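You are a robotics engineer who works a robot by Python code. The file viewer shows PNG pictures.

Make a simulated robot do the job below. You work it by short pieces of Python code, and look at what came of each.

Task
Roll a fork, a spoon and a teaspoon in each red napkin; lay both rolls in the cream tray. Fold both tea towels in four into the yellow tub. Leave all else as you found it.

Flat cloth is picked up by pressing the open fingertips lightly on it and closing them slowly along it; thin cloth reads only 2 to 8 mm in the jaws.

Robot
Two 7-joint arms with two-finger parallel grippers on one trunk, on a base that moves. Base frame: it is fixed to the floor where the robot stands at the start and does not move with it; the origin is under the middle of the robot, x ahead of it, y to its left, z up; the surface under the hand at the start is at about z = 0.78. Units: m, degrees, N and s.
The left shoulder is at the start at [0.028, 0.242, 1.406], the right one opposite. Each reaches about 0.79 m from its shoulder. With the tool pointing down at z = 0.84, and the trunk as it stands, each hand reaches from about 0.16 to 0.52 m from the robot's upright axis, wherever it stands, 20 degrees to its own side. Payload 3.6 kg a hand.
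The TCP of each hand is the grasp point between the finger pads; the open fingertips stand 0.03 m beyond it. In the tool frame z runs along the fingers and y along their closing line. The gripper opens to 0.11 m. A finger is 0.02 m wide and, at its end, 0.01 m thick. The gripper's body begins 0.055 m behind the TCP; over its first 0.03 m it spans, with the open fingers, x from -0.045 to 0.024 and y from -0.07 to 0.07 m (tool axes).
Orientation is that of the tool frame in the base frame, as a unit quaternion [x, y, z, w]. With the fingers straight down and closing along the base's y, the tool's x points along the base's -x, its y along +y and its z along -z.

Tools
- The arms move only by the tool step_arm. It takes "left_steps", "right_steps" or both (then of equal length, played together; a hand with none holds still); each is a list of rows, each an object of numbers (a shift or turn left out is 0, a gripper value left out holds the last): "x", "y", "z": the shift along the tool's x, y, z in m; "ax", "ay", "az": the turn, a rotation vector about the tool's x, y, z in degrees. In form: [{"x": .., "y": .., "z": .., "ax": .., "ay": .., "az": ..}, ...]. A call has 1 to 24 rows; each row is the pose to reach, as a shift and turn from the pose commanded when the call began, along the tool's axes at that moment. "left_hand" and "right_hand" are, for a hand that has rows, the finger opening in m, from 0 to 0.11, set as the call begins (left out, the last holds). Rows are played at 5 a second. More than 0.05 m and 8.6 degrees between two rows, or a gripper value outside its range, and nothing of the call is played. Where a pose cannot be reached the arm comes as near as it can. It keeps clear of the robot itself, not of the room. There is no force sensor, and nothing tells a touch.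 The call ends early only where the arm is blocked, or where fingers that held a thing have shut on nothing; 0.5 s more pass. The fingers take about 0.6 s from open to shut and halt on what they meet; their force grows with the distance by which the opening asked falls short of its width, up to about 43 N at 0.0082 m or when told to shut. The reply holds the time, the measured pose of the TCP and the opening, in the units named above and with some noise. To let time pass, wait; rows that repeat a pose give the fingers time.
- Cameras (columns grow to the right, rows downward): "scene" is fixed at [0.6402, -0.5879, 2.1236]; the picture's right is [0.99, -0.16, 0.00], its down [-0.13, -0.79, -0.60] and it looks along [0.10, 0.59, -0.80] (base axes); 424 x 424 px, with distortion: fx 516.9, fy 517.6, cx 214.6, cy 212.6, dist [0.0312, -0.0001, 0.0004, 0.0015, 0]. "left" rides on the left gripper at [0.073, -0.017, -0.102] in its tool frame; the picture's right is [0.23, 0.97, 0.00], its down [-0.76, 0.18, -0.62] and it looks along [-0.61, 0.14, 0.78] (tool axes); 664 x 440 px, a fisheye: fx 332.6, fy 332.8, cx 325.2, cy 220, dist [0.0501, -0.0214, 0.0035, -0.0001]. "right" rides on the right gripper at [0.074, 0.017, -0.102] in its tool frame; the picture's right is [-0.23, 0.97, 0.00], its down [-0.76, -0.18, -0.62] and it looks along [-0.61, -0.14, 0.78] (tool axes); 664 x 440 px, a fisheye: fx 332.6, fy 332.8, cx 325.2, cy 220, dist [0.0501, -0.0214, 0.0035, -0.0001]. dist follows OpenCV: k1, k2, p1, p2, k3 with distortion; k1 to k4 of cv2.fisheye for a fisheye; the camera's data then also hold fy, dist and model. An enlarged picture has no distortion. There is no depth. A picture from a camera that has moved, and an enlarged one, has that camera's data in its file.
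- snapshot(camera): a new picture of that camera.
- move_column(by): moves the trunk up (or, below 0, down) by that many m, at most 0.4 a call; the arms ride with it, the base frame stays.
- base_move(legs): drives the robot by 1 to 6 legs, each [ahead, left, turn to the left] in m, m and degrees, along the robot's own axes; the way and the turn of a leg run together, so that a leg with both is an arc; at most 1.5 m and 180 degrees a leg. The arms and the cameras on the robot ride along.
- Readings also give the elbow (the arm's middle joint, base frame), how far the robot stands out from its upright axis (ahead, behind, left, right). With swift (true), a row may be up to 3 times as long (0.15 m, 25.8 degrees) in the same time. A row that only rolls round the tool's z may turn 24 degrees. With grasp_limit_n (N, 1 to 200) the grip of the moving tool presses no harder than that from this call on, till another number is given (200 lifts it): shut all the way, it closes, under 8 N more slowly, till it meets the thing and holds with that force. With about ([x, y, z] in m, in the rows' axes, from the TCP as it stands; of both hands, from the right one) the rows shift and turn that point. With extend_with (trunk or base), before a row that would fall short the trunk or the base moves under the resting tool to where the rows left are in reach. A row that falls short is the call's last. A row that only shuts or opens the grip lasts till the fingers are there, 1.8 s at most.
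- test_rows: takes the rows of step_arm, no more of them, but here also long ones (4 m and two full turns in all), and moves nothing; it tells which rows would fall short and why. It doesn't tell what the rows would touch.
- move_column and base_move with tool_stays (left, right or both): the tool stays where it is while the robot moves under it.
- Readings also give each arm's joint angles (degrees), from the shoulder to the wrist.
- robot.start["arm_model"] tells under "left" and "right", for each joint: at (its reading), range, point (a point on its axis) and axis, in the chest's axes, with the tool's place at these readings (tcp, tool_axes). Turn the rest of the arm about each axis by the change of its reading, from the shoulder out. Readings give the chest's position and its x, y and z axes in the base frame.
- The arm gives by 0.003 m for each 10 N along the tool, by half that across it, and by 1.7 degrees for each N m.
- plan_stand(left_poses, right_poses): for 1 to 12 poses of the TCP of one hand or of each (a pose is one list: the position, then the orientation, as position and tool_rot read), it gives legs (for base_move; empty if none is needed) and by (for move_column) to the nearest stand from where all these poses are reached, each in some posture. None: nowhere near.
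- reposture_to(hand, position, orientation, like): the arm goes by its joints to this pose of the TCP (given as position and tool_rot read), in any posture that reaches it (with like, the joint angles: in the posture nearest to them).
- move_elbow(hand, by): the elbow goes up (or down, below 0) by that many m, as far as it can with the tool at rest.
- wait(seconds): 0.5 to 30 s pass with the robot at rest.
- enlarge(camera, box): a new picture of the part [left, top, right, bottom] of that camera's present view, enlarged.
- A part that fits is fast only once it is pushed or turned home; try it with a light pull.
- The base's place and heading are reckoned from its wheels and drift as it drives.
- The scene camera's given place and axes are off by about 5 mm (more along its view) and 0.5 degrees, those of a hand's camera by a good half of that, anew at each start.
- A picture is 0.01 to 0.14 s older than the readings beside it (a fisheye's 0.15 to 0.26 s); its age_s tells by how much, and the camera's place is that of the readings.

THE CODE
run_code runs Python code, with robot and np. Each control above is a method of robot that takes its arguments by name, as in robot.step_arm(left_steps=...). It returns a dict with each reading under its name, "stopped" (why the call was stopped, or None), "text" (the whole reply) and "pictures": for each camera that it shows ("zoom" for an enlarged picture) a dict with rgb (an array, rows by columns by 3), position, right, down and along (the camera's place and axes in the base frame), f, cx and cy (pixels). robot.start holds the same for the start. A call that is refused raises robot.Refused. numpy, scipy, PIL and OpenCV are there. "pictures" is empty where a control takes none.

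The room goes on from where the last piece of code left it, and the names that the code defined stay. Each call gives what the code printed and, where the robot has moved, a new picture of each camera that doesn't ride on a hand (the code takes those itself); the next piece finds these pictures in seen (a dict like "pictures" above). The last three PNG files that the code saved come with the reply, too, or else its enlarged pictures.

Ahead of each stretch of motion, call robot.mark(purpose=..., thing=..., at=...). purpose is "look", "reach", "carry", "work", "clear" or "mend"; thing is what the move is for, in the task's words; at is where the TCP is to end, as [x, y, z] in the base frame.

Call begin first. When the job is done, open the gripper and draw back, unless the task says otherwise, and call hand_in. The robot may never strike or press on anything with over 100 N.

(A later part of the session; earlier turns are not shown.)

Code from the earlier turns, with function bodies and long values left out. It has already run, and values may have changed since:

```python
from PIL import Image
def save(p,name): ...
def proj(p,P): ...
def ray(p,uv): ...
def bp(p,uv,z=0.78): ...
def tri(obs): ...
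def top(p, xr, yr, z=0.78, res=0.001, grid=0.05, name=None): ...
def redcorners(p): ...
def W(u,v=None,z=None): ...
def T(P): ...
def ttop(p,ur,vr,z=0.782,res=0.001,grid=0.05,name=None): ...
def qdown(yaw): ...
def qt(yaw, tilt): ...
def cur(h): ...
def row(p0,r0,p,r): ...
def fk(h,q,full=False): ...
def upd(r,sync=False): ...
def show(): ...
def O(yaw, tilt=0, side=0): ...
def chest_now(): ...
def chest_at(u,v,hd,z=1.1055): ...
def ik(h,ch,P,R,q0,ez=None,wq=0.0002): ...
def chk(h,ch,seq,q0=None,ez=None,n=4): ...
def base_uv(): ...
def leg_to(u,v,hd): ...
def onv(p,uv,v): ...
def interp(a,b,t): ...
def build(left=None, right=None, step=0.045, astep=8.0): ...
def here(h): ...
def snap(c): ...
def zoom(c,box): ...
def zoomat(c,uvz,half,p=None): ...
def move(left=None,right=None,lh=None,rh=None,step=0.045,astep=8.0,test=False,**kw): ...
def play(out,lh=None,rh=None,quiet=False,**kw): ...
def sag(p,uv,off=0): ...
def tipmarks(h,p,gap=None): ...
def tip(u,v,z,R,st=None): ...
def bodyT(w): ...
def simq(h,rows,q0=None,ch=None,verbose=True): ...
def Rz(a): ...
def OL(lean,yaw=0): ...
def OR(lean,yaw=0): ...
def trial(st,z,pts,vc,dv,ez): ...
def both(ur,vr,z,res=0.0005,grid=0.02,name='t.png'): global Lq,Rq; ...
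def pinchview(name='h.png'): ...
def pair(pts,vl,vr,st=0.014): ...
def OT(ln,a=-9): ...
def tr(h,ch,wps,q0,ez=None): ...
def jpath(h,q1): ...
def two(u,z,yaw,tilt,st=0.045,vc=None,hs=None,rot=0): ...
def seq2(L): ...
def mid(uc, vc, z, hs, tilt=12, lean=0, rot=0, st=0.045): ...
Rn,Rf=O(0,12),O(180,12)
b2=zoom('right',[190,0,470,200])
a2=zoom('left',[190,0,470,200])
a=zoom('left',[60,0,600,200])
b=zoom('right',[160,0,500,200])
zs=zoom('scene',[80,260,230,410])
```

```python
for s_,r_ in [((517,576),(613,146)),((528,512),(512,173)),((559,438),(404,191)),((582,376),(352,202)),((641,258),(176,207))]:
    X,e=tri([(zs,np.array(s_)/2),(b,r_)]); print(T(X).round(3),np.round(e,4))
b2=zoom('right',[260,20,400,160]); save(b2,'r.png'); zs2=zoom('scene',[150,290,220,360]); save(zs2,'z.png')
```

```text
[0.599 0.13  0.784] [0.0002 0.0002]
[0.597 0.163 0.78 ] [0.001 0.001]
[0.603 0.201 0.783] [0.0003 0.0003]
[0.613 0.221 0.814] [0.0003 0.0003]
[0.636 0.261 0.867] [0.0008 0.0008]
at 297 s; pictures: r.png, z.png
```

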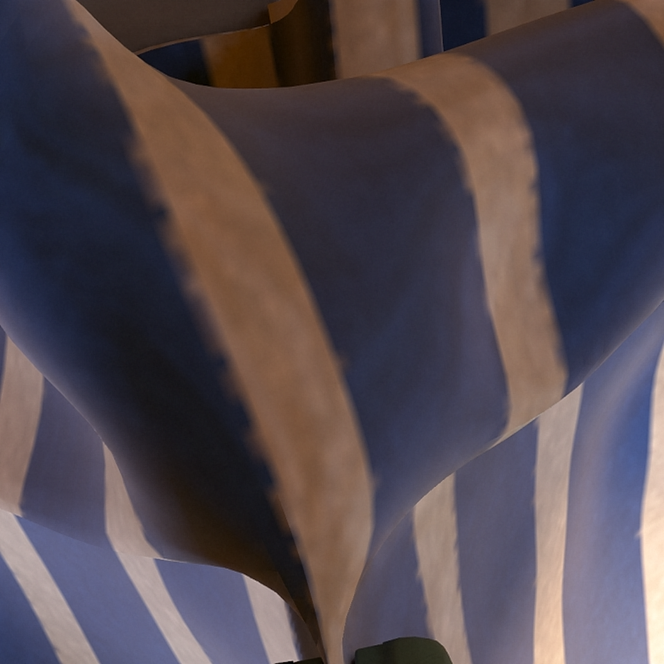

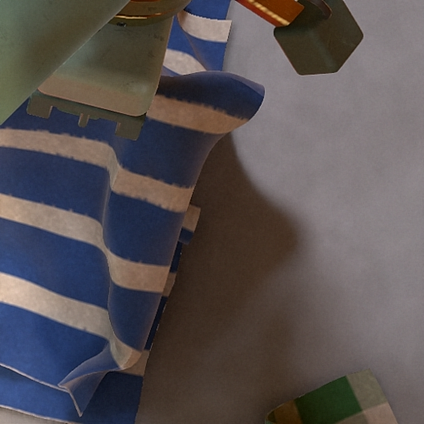

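```python
robot.mark(purpose='mend',thing='blue tea towel',at=W(0.5,0.245,0.85).tolist())
move([tip(0.44,0.2465,0.825,Rn,0.02)],[tip(0.555,0.245,0.86,Rf,0.02)],quiet=True)
wl=[tip(0.44,0.27,0.87,O(-10,12),0.025),tip(0.46,0.39,0.885,O(-50,8),0.04),tip(0.53,0.42,0.87,O(-80,2),0.04)]
wr=[tip(0.55,0.245,0.86,Rf,0.025),tip(0.52,0.235,0.85,O(176,8),0.04),tip(0.465,0.235,0.83,O(170,0),0.025)]
move(wl,wr,lh=0.03,quiet=True)
move(right=[tip(0.465,0.235,0.835,O(170,0))],rh=0.03,quiet=True)
move(right=[tip(0.47,0.21,0.88,O(155,0),0.025),tip(0.54,0.11,0.87,O(95,0))])
both((0.38,0.68),(0.05,0.45),0.783,res=0.0006)
zs=zoom('scene',[80,260,230,410]); Image.fromarray(zs['rgb']).resize((848,848),Image.LANCZOS).save('z.png')
```

```text
t 304.4 stopped None base uv [0.059 0.249] hd 0.7 chest [0.115 0.249 1.182]
left uvz [0.5304 0.4214 0.8997] err [ 0.6  0.4 -0.3] 0.2 gap 0.0299 elb [0.365 0.666 1.063] q [70.2, 38.7, -69.3, 105.4, 109.3, -117.3, 20.3]
right uvz [0.5408 0.1105 0.9006] err [0.8 0.5 0.6] 0.4 gap 0.0301 elb [ 0.397 -0.142  1.09 ] q [78.7, 33.9, -79.7, 101.0, 110.6, -112.2, 7.6]
at 304 s; pictures: scene, t.png, h.png, z.png
```

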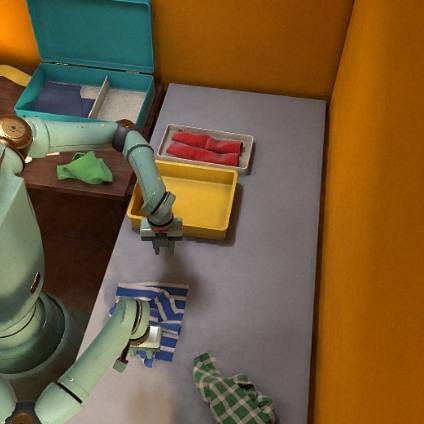

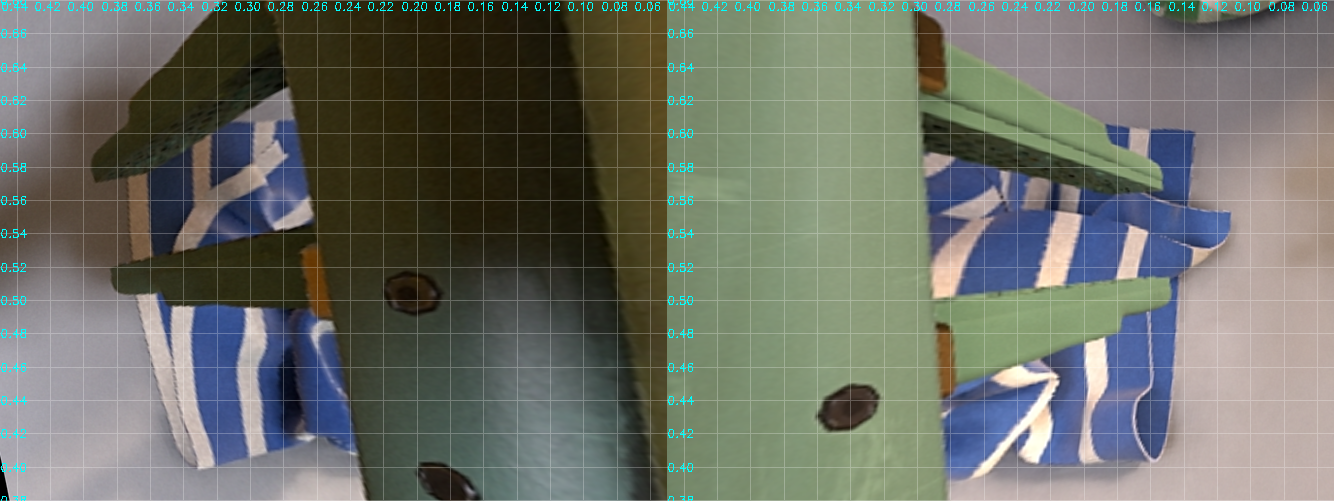

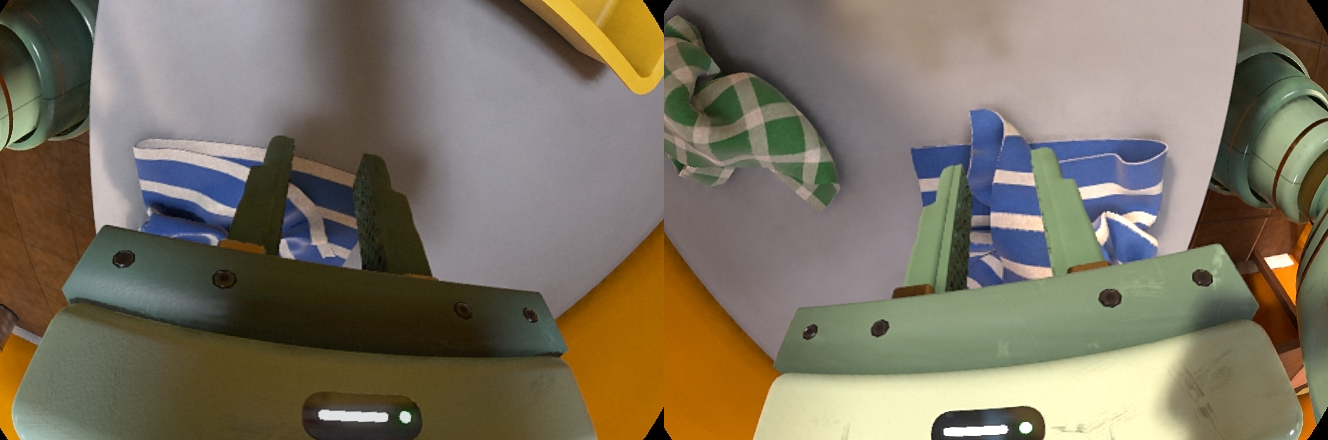

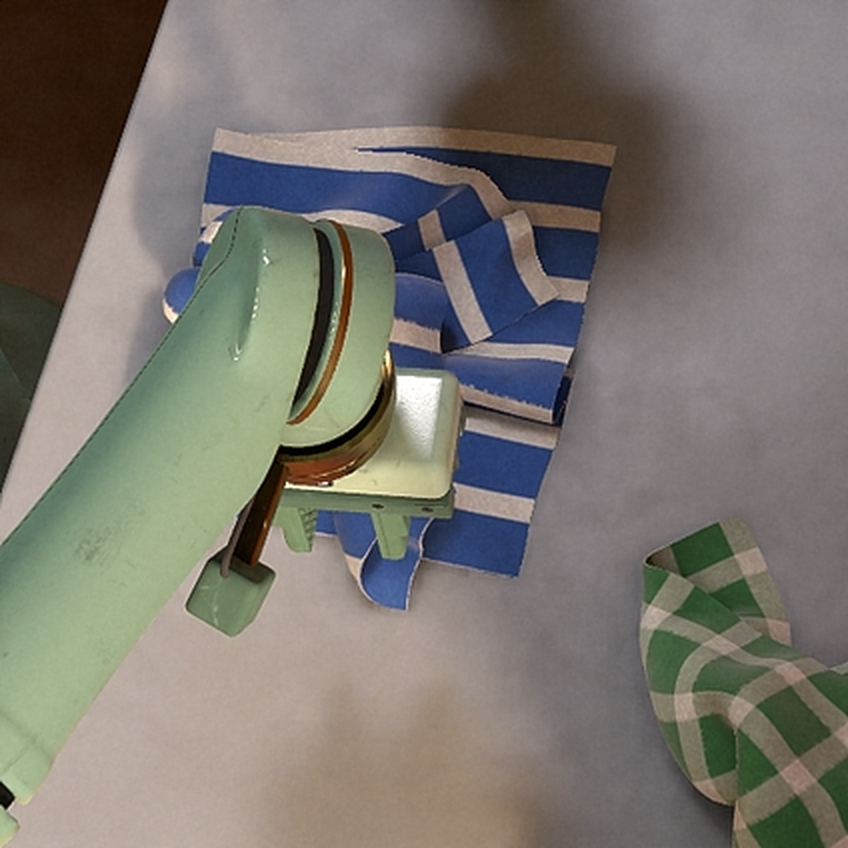

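```python
print(T(bp(zs,np.array([(616,145),(518,576)])/2,0.782)).round(3))
robot.mark(purpose='mend',thing='blue tea towel',at=W(0.584,0.352,0.81).tolist())
move([tip(0.583,0.353,0.815,OL(0),0.035),tip(0.584,0.352,0.795,OL(0),0.02),tip(0.584,0.352,0.7795,OL(0),0.008)],
     [tip(0.592,0.153,0.82,OR(0),0.035),tip(0.588,0.154,0.795,OR(0),0.02),tip(0.588,0.154,0.78,OR(0),0.008)],lh=0.028,rh=0.028)
pinchview()
```

```text
[[0.6   0.364 0.782]
 [0.599 0.131 0.782]]
t 306.1 stopped None base uv [0.059 0.249] hd 0.7 chest [0.114 0.249 1.182]
left uvz [0.5841 0.3525 0.8121] err [0.1 0.5 2.6] 0.1 gap 0.027 elb [0.39  0.567 1.018] q [64.9, 18.9, -70.1, 77.5, 92.6, -109.1, -2.2]
right uvz [0.5879 0.1541 0.8143] err [-0.1  0.1  4.3] 0.2 gap 0.027 elb [ 0.408 -0.068  1.043] q [71.1, 19.6, -79.5, 76.6, 96.4, -102.1, -2.0]
at 306 s; pictures: scene, h.png
```

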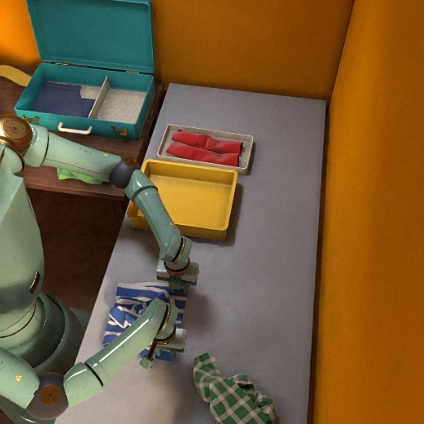

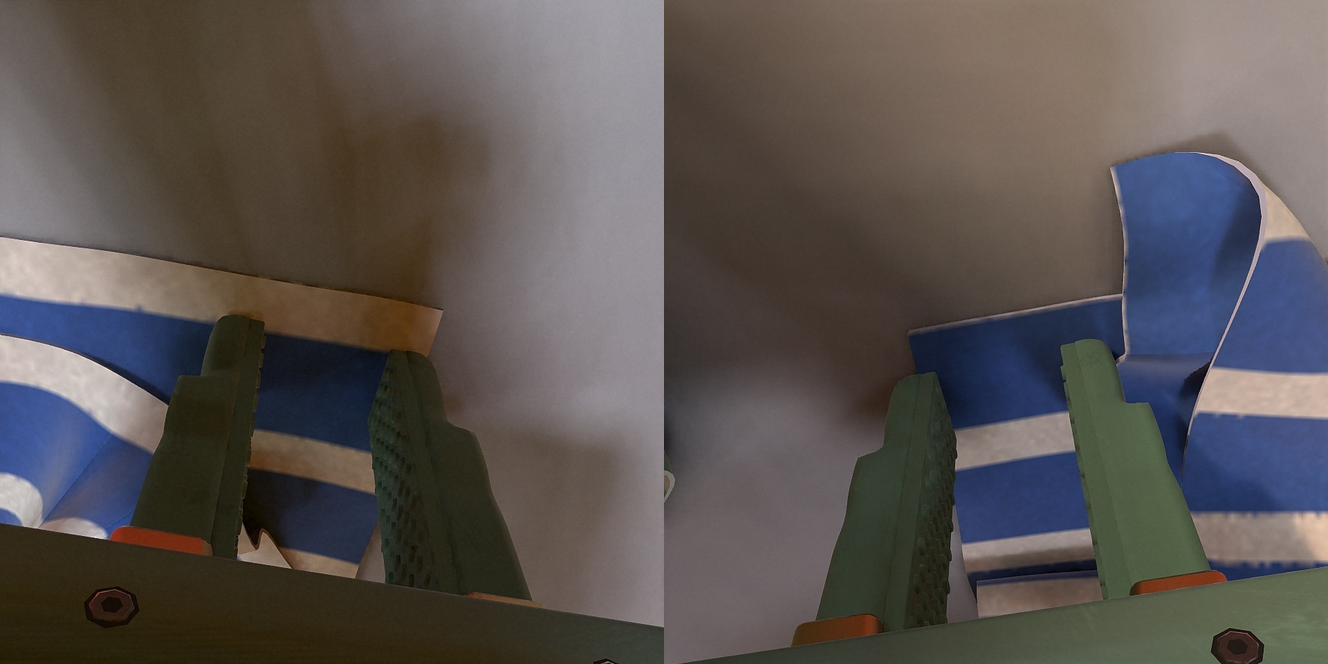

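```python
move([here('left')],[tip(0.588,0.154,0.7815,OR(0))],lh=0.0,rh=0.0,grasp_limit_n=7.5)
pinchview()
```

```text
t 308.1 stopped None base uv [0.059 0.249] hd 0.7 chest [0.114 0.249 1.182]
left uvz [0.5842 0.352  0.8121] err [ 0.2 -0.   2.6] 0.4 gap 0.0095 elb [0.39  0.568 1.018] q [64.9, 19.0, -70.0, 77.8, 92.5, -108.9, -2.3]
right uvz [0.588  0.1545 0.8143] err [-0.   0.5  2.8] 0.4 gap 0.0 elb [ 0.408 -0.069  1.043] q [71.1, 19.6, -79.3, 76.6, 96.7, -102.1, -2.4]
at 308 s; pictures: scene, h.png
```

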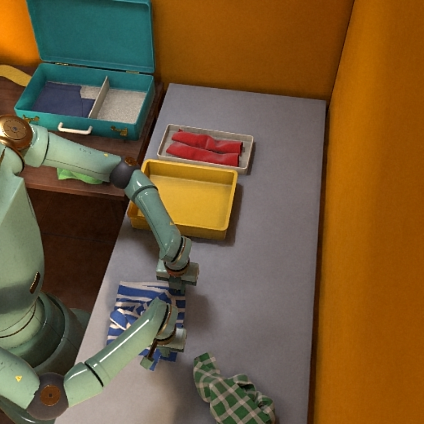

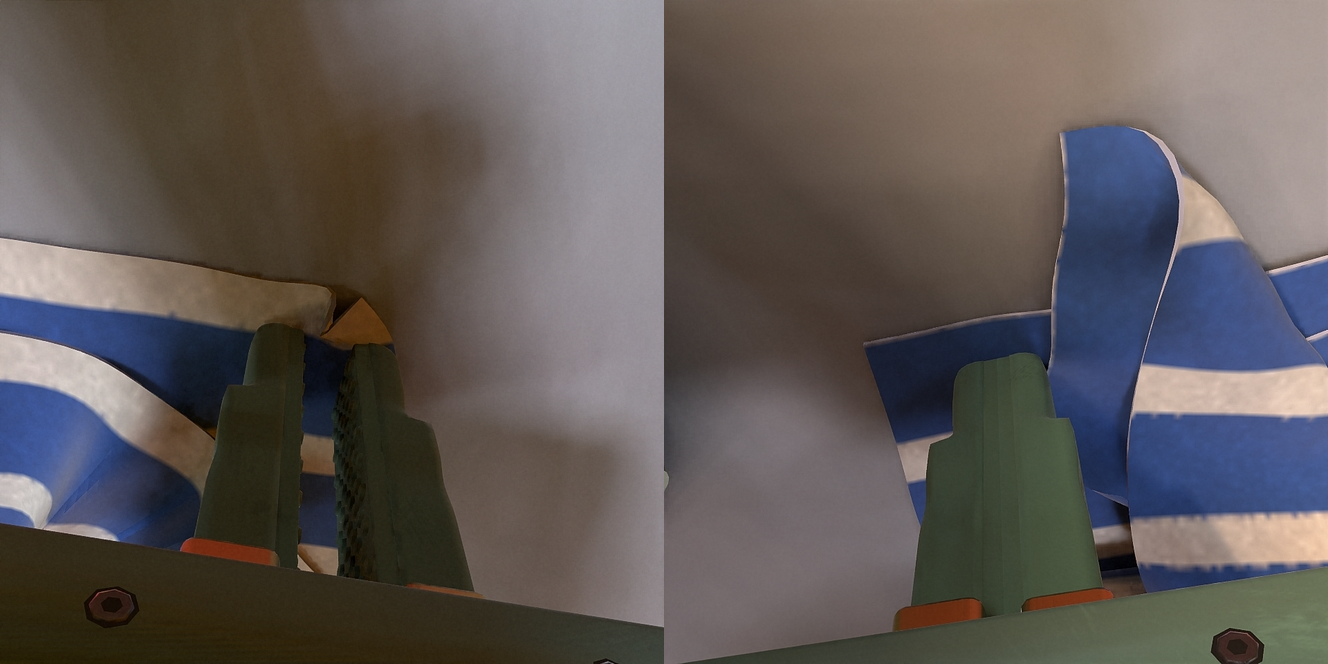

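```python
Rq=zoom('right',[230,60,430,260]); Lq=zoom('left',[250,80,410,240]); Image.fromarray(np.hstack([Lq['rgb'],Rq['rgb']])).save('h.png')
ttop(Rq,(0.53,0.65),(0.1,0.22),0.784,0.0002,0.01,'t.png')
r=robot.snapshot(camera='left'); print({k:v for k,v in r.items() if k not in('pictures',)})
```

```text
{'stopped': None, 'text': 'taken', 'taken': ''}
at 308 s; pictures: h.png, t.png
```

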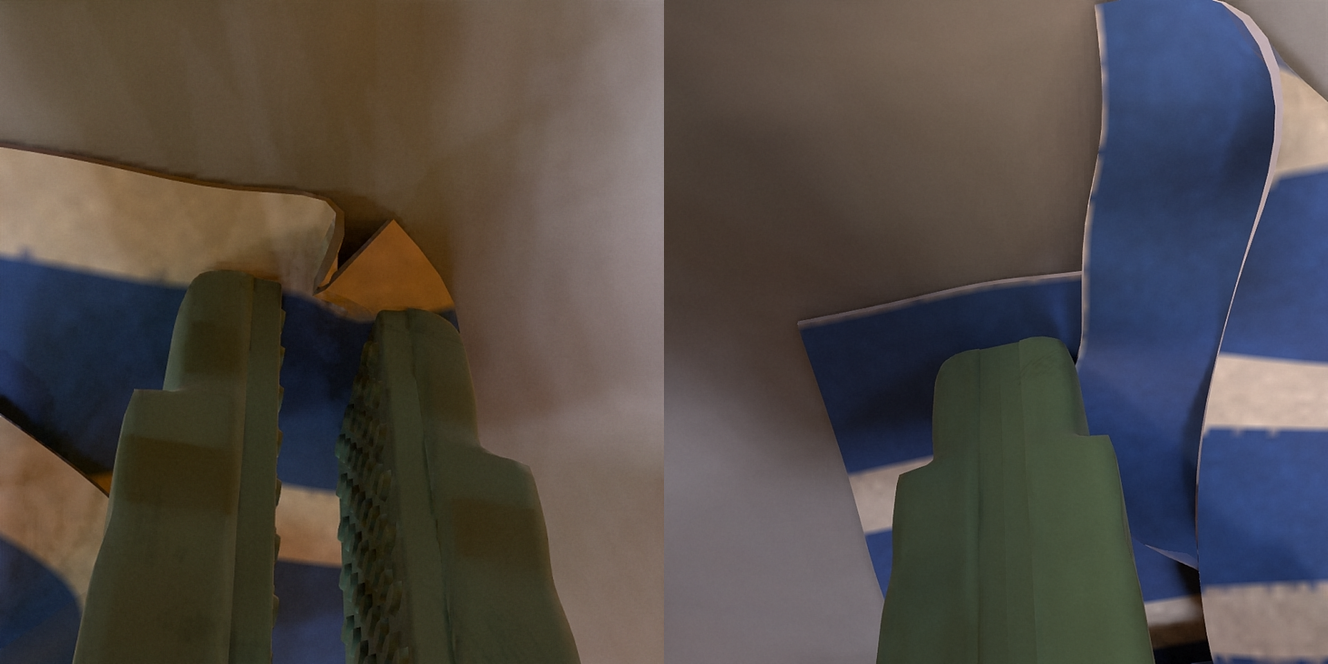

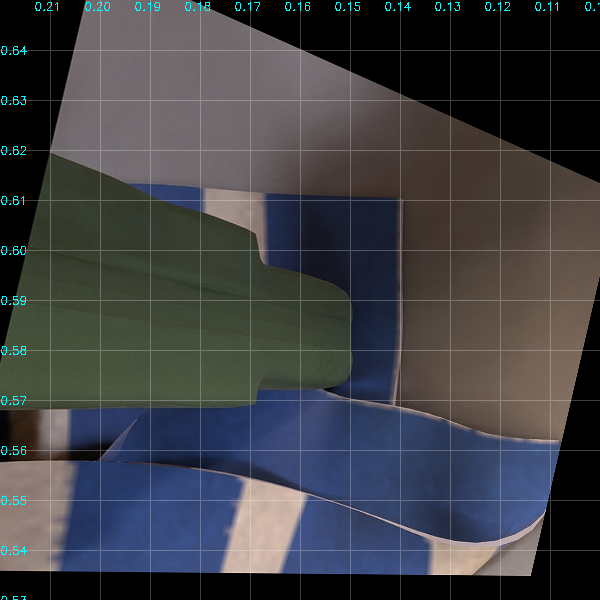

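```python
move([here('left')],[tip(0.588,0.154,0.7885,OR(0))],lh=0.0,grasp_limit_n=25,quiet=True)
move(right=[here('right')],rh=0.095,quiet=True)
move(right=[tip(0.595,0.156,0.79,OR(0))],rh=0.031)
pinchview()
Rq=zoom('right',[230,60,430,260]); ttop(Rq,(0.53,0.65),(0.1,0.22),0.784,0.0002,0.01,'t.png')
```

```text
t 311.0 stopped None base uv [0.059 0.249] hd 0.7 chest [0.114 0.248 1.182]
left uvz [0.5844 0.352  0.8121] err [0.4 0.  2.6] 0.2 gap 0.0073 elb [0.39  0.567 1.018] q [65.0, 18.9, -70.1, 77.7, 92.7, -109.2, -2.2]
right uvz [0.5949 0.1559 0.82  ] err [-0.1 -0.1  0. ] 0.3 gap 0.0592 elb [ 0.411 -0.064  1.047] q [72.1, 18.7, -79.2, 75.1, 97.3, -103.0, -2.2]
at 312 s; pictures: scene, h.png, t.png
```

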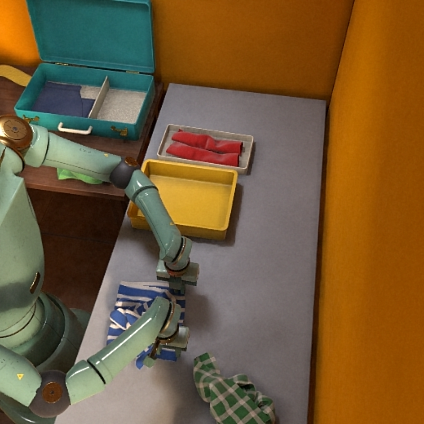

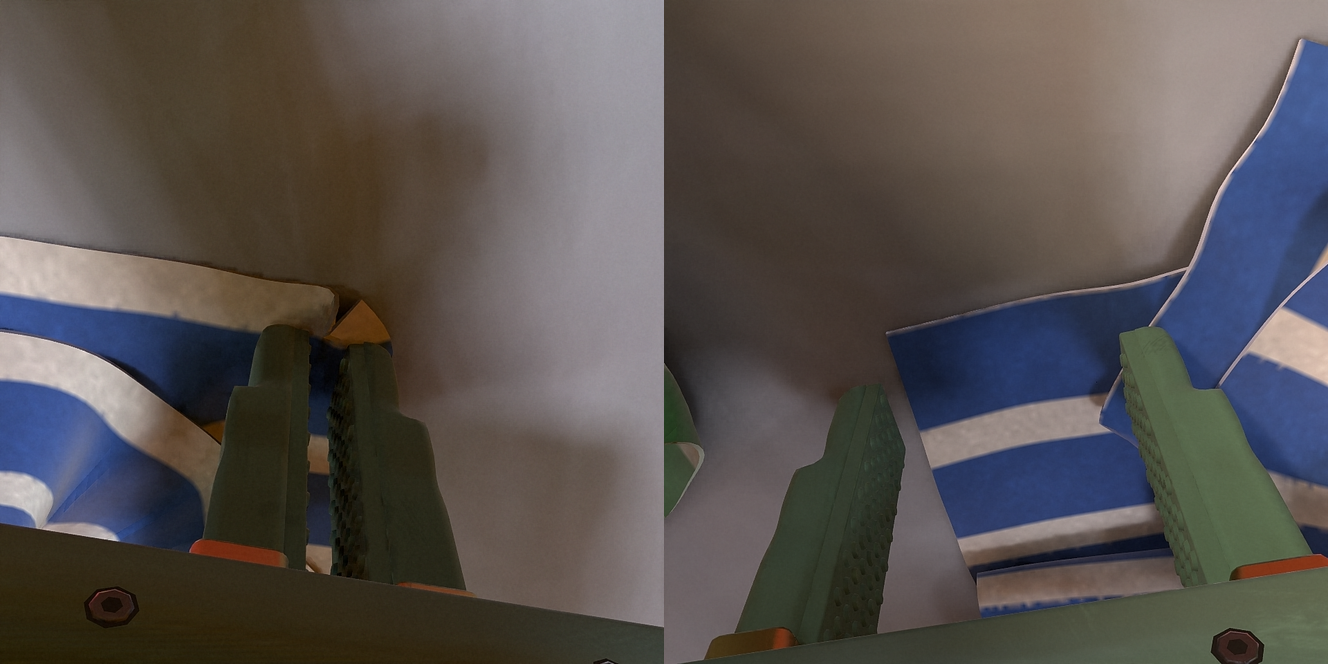

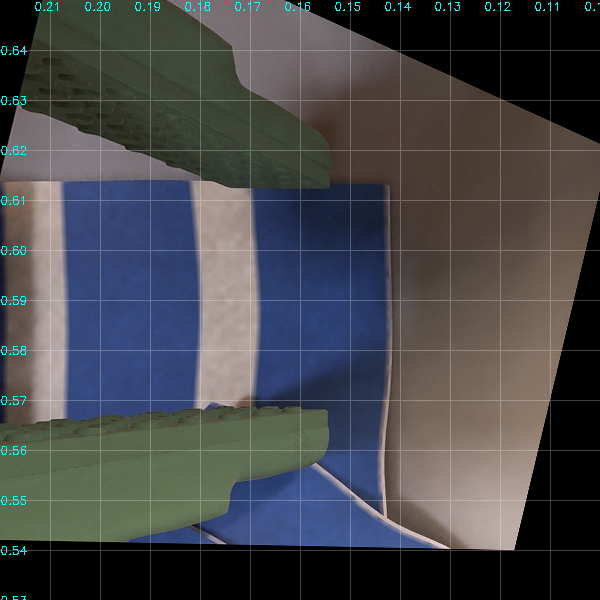

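```python
move(right=[tip(0.5985,0.153,0.787,OR(0),0.004),tip(0.5985,0.153,0.7805,OR(0),0.006)])
save(zoom('right',[190,20,470,300]),'r.png')
move(right=[here('right')],rh=0.0,grasp_limit_n=7.5)
pinchview()
```

```text
t 312.8 stopped None base uv [0.059 0.249] hd 0.7 chest [0.114 0.249 1.182]
left uvz [0.5844 0.352  0.8121] err [0.4 0.  2.6] 0.3 gap 0.0073 elb [0.39  0.567 1.018] q [65.0, 18.9, -70.1, 77.6, 92.6, -109.1, -2.3]
right uvz [0.5991 0.1532 0.814 ] err [0.6 0.2 3.5] 0.2 gap 0.0313 elb [ 0.41  -0.062  1.044] q [71.5, 18.4, -78.9, 73.3, 96.4, -101.8, -4.2]
t 314.9 stopped None base uv [0.059 0.249] hd 0.7 chest [0.114 0.249 1.182]
left uvz [0.5844 0.352  0.8121] err [0.4 0.  2.6] 0.3 gap 0.0073 elb [0.39  0.567 1.018] q [65.0, 18.9, -70.1, 77.7, 92.7, -109.1, -2.3]
right uvz [0.5991 0.1538 0.8141] err [0.6 0.8 3.6] 0.1 gap 0.0019 elb [ 0.41  -0.062  1.044] q [71.5, 18.3, -78.8, 73.3, 96.5, -102.0, -4.3]
at 315 s; pictures: scene, r.png, h.png
```

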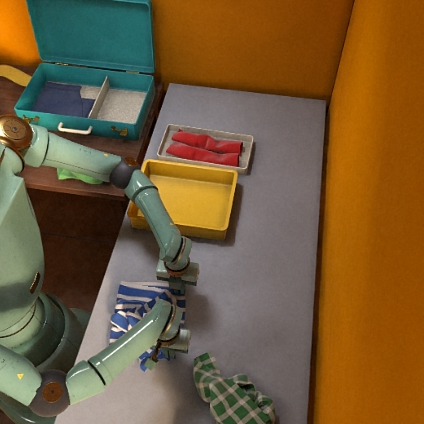

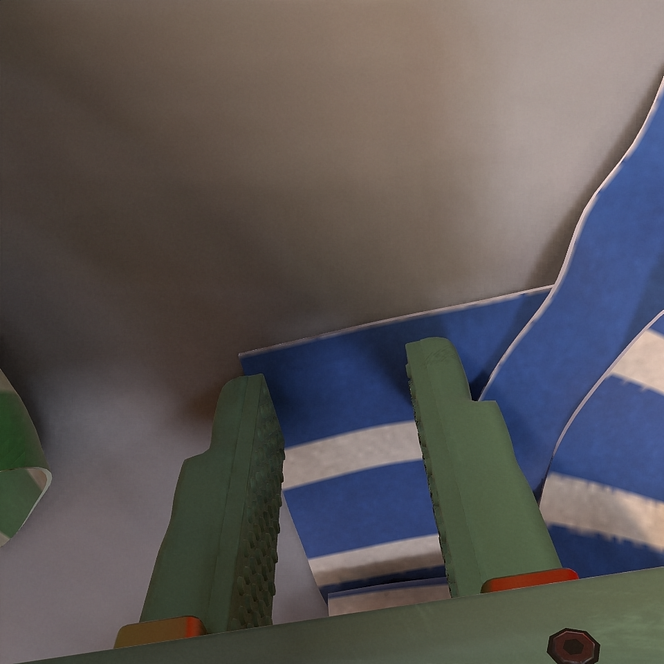

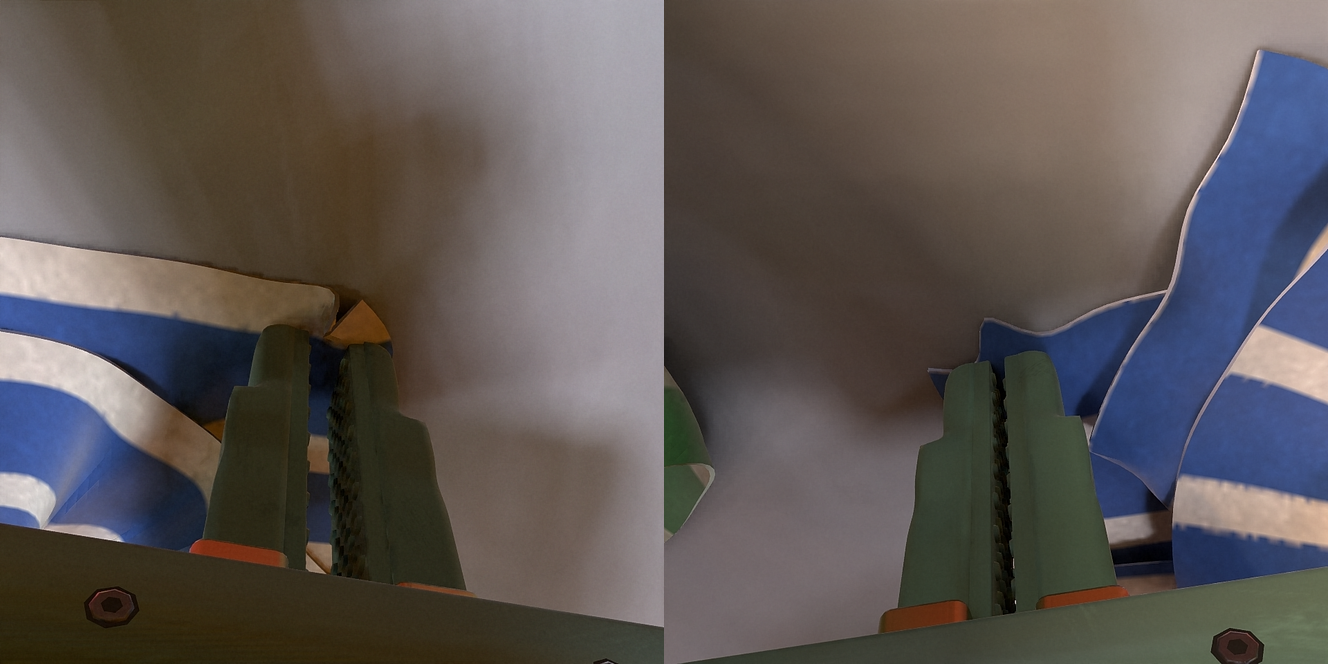

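```python
robot.mark(purpose='mend',thing='blue tea towel',at=W(0.52,0.26,1.25).tolist())
move([tip(0.584,0.353,0.80,OL(0),0.008),tip(0.578,0.36,0.89,O(-90,8),0.025)],[tip(0.598,0.152,0.80,OR(0),0.008),tip(0.582,0.125,0.89,O(90,8),0.025)],lh=0.0,rh=0.0,grasp_limit_n=30)
pinchview()
```

```text
t 316.9 stopped None base uv [0.059 0.249] hd 0.7 chest [0.116 0.249 1.18 ]
left uvz [0.5781 0.3654 0.9191] err [ 0.1  1.2 -0.6] 0.2 gap 0.0015 elb [0.397 0.612 1.06 ] q [72.4, 27.5, -64.9, 91.6, 110.1, -116.9, 5.8]
right uvz [0.5826 0.1211 0.9205] err [0.6 0.3 0.8] 0.3 gap 0.002 elb [ 0.403 -0.132  1.09 ] q [78.8, 31.8, -73.8, 91.7, 112.3, -108.0, 1.7]
at 317 s; pictures: scene, h.png
```

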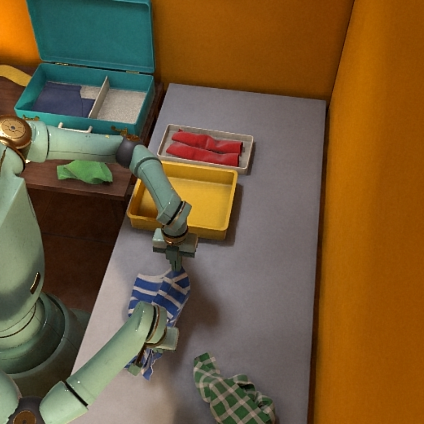

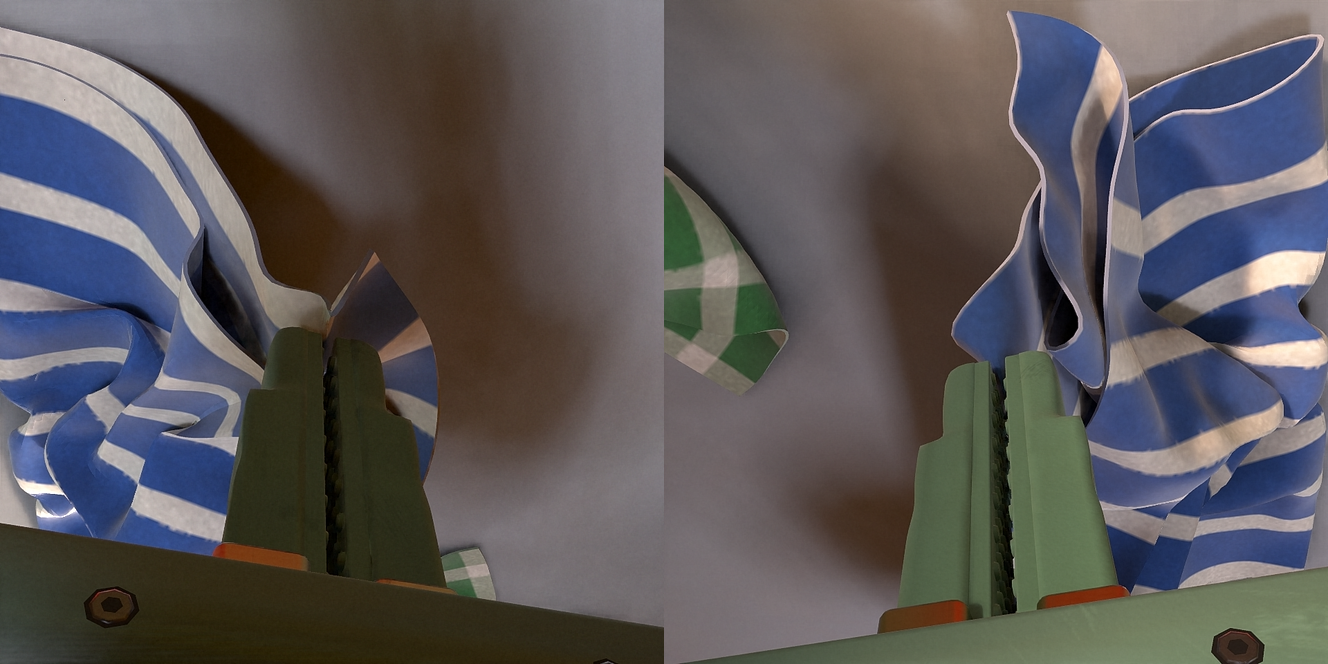

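```python
HS=0.128; VC=0.135
wl,wr=seq2([two(0.55,1.02,90,25,0.04,vc=0.225,hs=0.124),two(0.51,1.15,90,43,0.04,vc=0.185),two(0.47,1.255,92,54,0.035)])
o=build(wl,wr); simq('left',o['left']); simq('right',o['right'])
move(wl,wr)
zs=zoom('scene',[20,204,240,424]); Image.fromarray(zs['rgb']).resize((848,848),Image.LANCZOS).save('z.png')
Lq=zoom('left',[60,0,600,40]);Rq=zoom('right',[60,0,600,40]); Image.fromarray(np.hstack([Lq['rgb'],Rq['rgb']])).save('h.png')
```

```text
left pred q [ 94.  30. -41. 107. 142. -98.  21.] elbow [0.413 0.632 1.176] lowest [0.396 0.625 1.072] err 0.000
right pred q [  77.   59.  -19.  106.  163. -115.    9.] elbow [ 0.307 -0.253  1.14 ] lowest [ 0.395 -0.152  1.1  ] err 0.017
Traceback (most recent call last):
  File "code108", line 5, in <module>
    move(wl,wr)
    ~~~~^^^^^^^
  File "code18", line 7, in move
    if 'fall short' in r['text']: raise RuntimeError('not played: '+r['text'])
                                  ^^^^^^^^^^^^^^^^^^^^^^^^^^^^^^^^^^^^^^^^^^^^
RuntimeError: not played: right hand would fall short: row 10, 11, 12 (row 10: joint 5 at its end (1 is at the shoulder); short by 0.008 m and 1.0 degrees; another posture of the arm reaches the last pose; with extend_with the robot looks for a place from which the rows are in reach)
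at 317 s; pictures: scene
```

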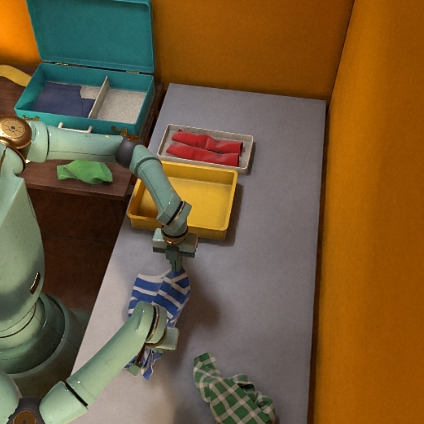

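```python
HS=0.128; VC=0.245
wl,wr=seq2([two(0.55,1.02,88,27,0.04,hs=0.124),two(0.51,1.15,84,46,0.04),two(0.47,1.255,80,58,0.035)])
o=build(wl,wr); simq('left',o['left']); simq('right',o['right'])
move(wl,wr)
zs=zoom('scene',[20,184,260,424]); Image.fromarray(zs['rgb']).resize((848,848),Image.LANCZOS).save('z.png')
Lq=zoom('left',[60,0,600,40]);Rq=zoom('right',[60,0,600,40]); Image.fromarray(np.hstack([Lq['rgb'],Rq['rgb']])).save('h.png')
```

```text
left pred q [ 87.  51. -32. 116. 146. -94.  20.] elbow [0.34  0.726 1.158] lowest [0.393 0.63  1.071] err 0.000
right pred q [ 93.  59. -42. 117. 149. -87.  12.] elbow [ 0.317 -0.249  1.182] lowest [ 0.396 -0.15   1.099] err 0.000
t 321.0 stopped None base uv [0.059 0.249] hd 0.7 chest [0.115 0.249 1.18 ]
left uvz [0.4662 0.3989 1.2702] err [ 0.6  0.9 -0.7] 0.3 gap 0.0015 elb [0.339 0.726 1.159] q [86.7, 51.4, -32.4, 116.1, 146.4, -94.6, 19.6]
right uvz [0.465  0.0922 1.2714] err [-0.6  0.2  0.5] 0.3 gap 0.002 elb [ 0.319 -0.248  1.182] q [93.1, 58.5, -41.5, 116.4, 149.4, -87.5, 13.0]
at 322 s; pictures: scene, z.png, h.png
```

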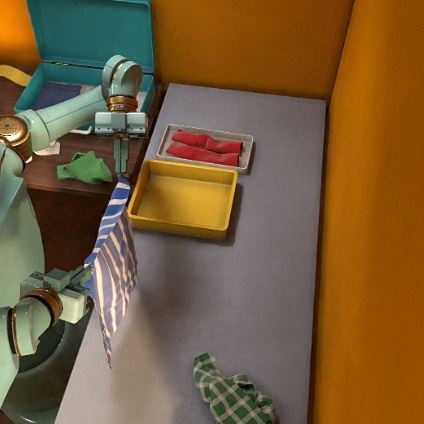

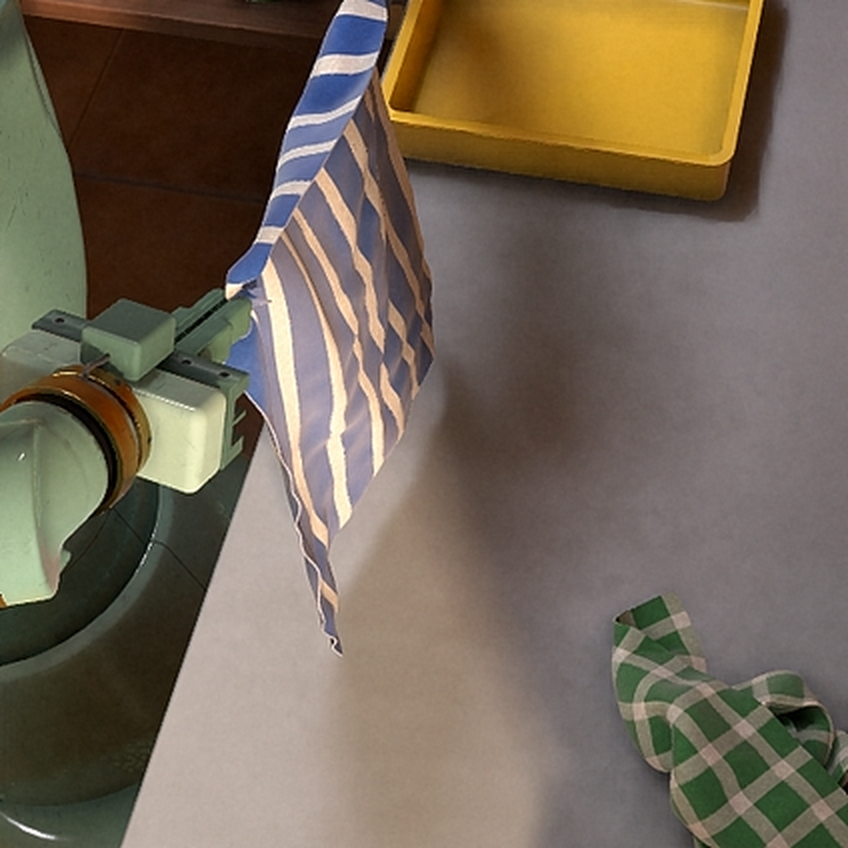

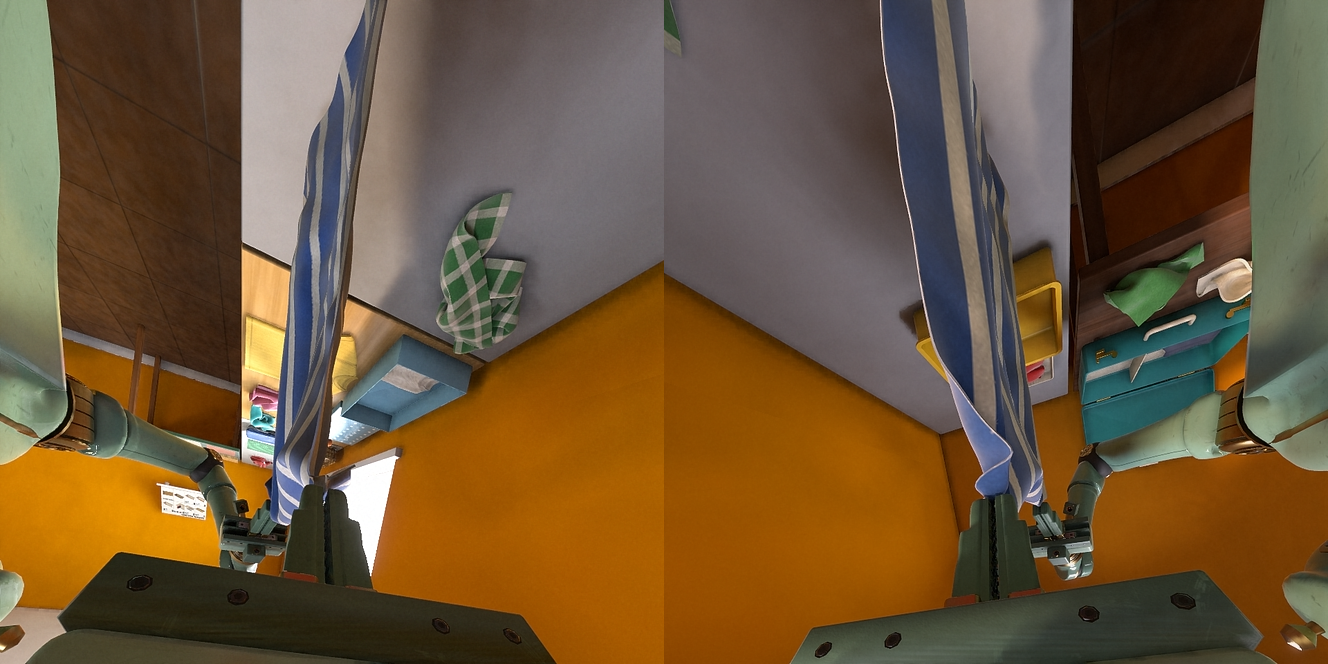

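```python
HS=0.131
wl,wr=seq2([two(0.405,1.25,86,60,0.014),two(0.40,1.236,87,59,0.008),two(0.418,1.212,87,57,0.014),two(0.465,1.17,86,53,0.025),two(0.53,1.11,85,46,0.03),two(0.60,1.045,85,38,0.03),two(0.662,0.988,85,30,0.025)])
o=build(wl,wr); simq('left',o['left']); simq('right',o['right'])
robot.mark(purpose='work',thing='blue tea towel',at=W(wl[-1][0]).tolist())
move(wl,wr)
zs=zoom('scene',[70,234,260,424]); Image.fromarray(zs['rgb']).resize((848,848),Image.LANCZOS).save('z.png')
Lq=zoom('left',[60,0,600,40]);Rq=zoom('right',[60,0,600,40]); Image.fromarray(np.hstack([Lq['rgb'],Rq['rgb']])).save('h.png')
ttop(zs,(0.34,0.74),(0.02,0.48),0.783,0.0005,0.02,'t.png')
```

```text
left pred q [  77.   27.  -50.   72.  120. -111.  -12.] elbow [0.408 0.612 1.09 ] lowest [0.393 0.64  1.089] err 0.000
right pred q [  82.   32.  -60.   73.  124. -103.  -15.] elbow [ 0.408 -0.135  1.112] lowest [ 0.408 -0.135  1.112] err 0.000
t 327.4 stopped None base uv [0.059 0.249] hd 0.7 chest [0.116 0.249 1.181]
left uvz [0.6614 0.391  1.0133] err [ 0.7  0.1 -0.7] 0.3 gap 0.0015 elb [0.408 0.613 1.091] q [77.5, 26.8, -50.0, 72.2, 120.3, -110.9, -12.0]
right uvz [0.6602 0.0985 1.0134] err [-0.5 -0.5 -0.6] 0.2 gap 0.002 elb [ 0.407 -0.135  1.111] q [81.8, 32.0, -59.4, 73.6, 124.4, -103.6, -14.9]
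at 328 s; pictures: scene, z.png, h.png, t.png
```

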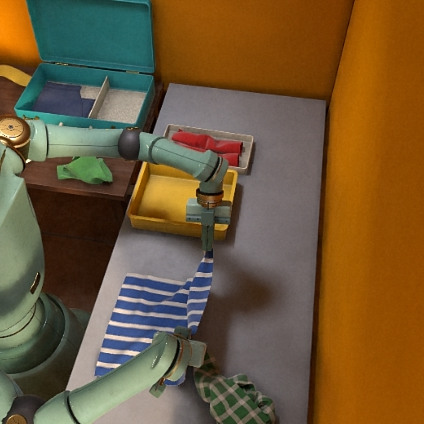

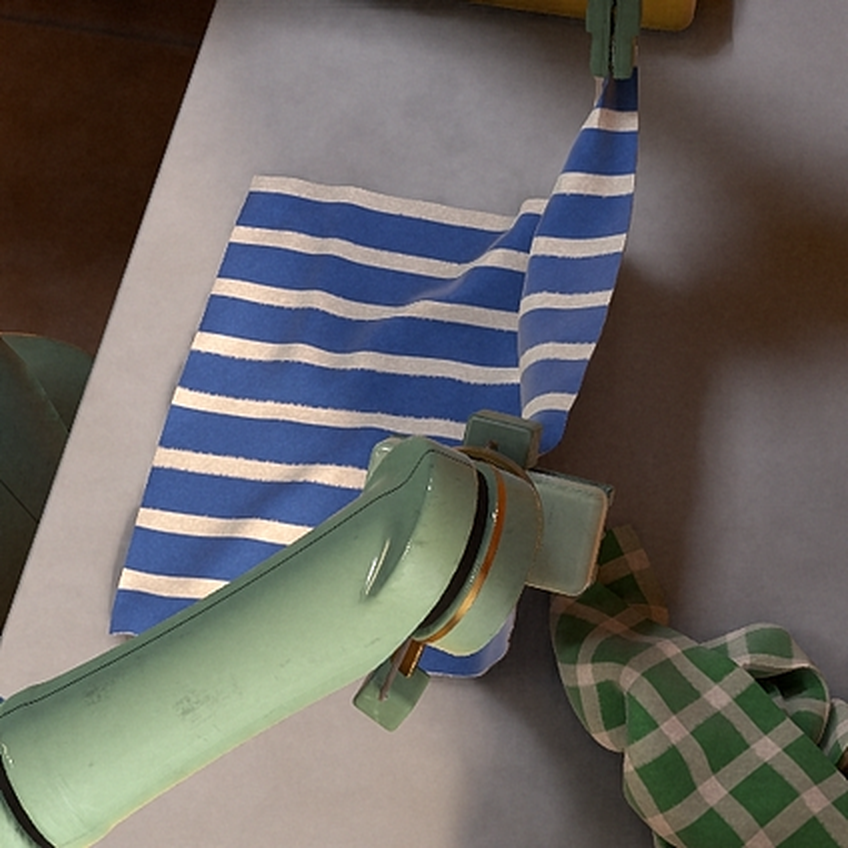

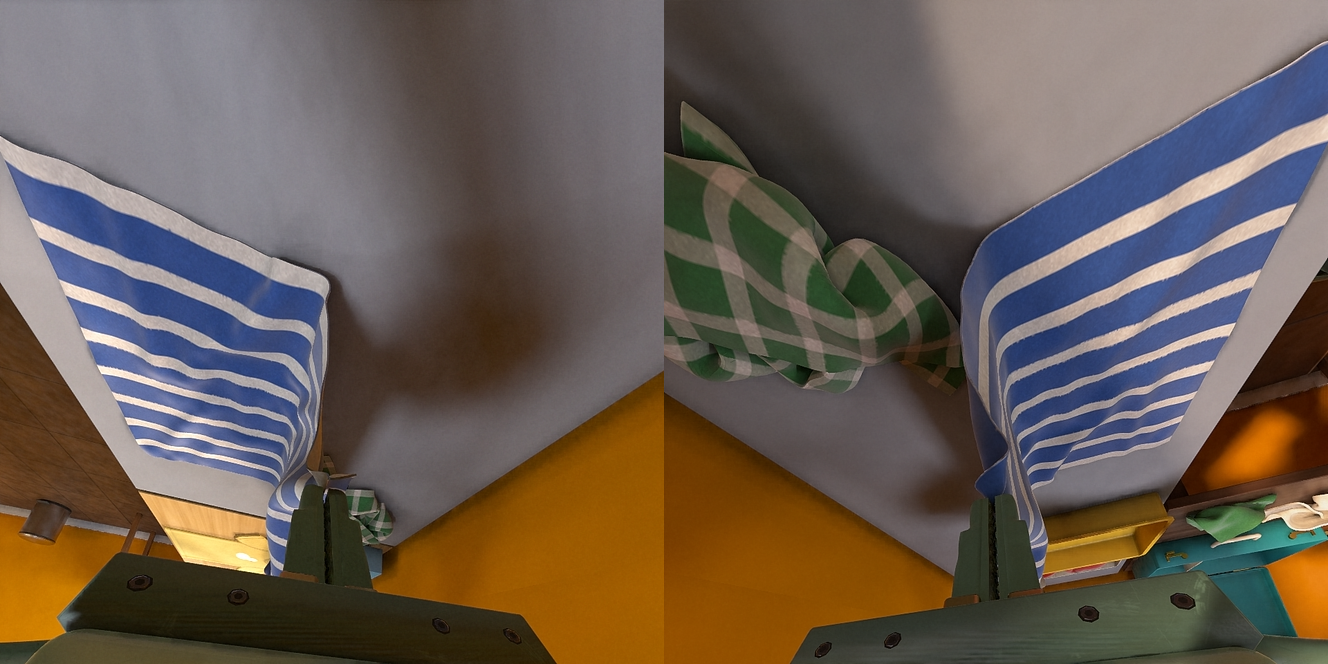

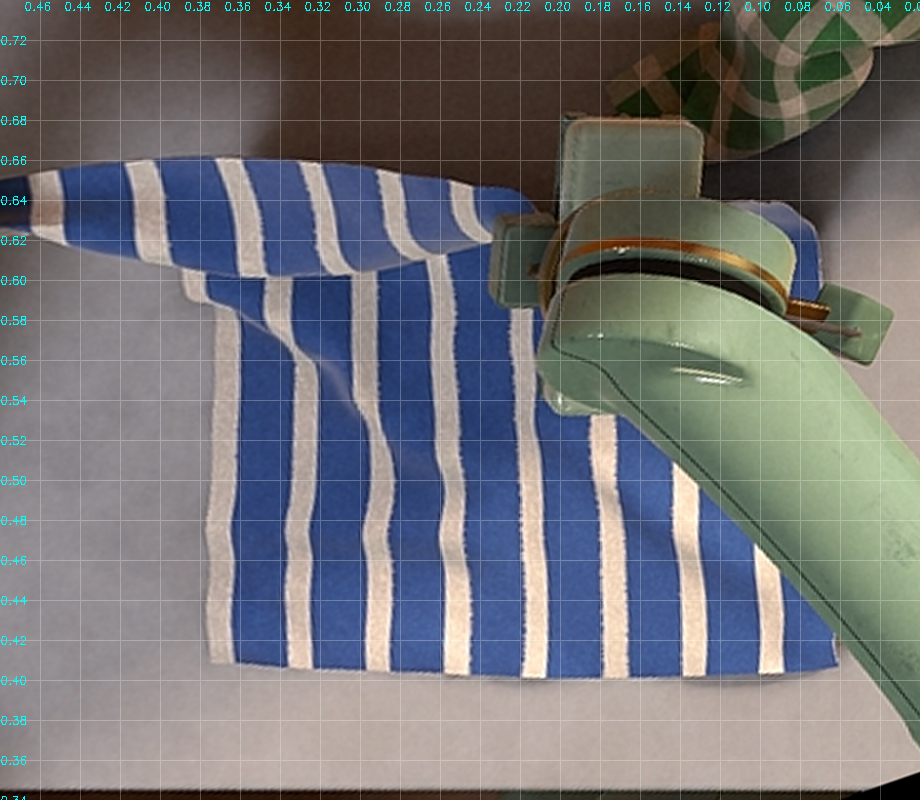

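```python
show()
p=snap('scene'); save(p,'s.png')
ttop(p,(0.3,1.0),(-0.1,0.8),0.782,0.001,0.05,'t.png')
```

```text
t 327.4 stopped None base uv [0.059 0.249] hd 0.7 chest [0.116 0.249 1.181]
left uvz [0.6614 0.391  1.0133] err [ 0.7  0.1 -0.7] 0.3 gap 0.0015 elb [0.408 0.613 1.091] q [77.5, 26.8, -50.0, 72.2, 120.3, -110.9, -12.0]
right uvz [0.6602 0.0985 1.0134] err [-0.5 -0.5 -0.6] 0.2 gap 0.002 elb [ 0.407 -0.135  1.111] q [81.8, 32.0, -59.4, 73.6, 124.4, -103.6, -14.9]
at 328 s; pictures: s.png, t.png
```

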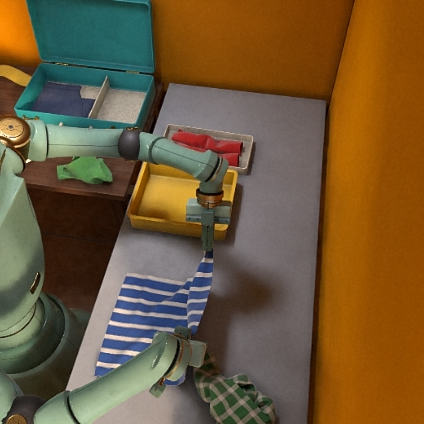

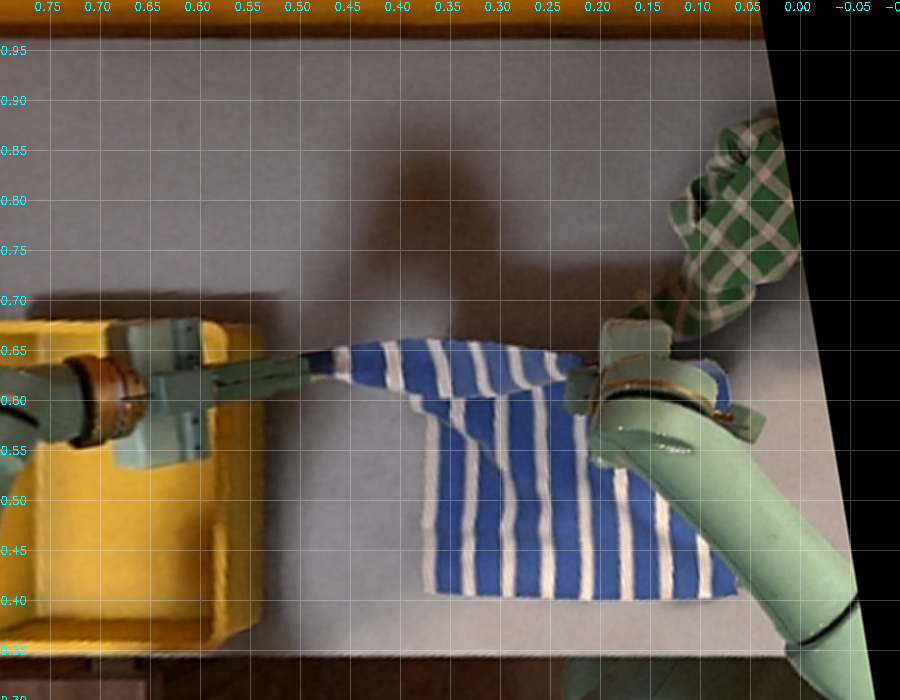

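```python
both((0.35,0.75),(0.0,0.45),0.782,0.0007,0.05)
z=zoom('scene',[80,230,240,390]); save(z,'z.png')
```

```text
at 328 s; pictures: t.png, h.png, z.png
```

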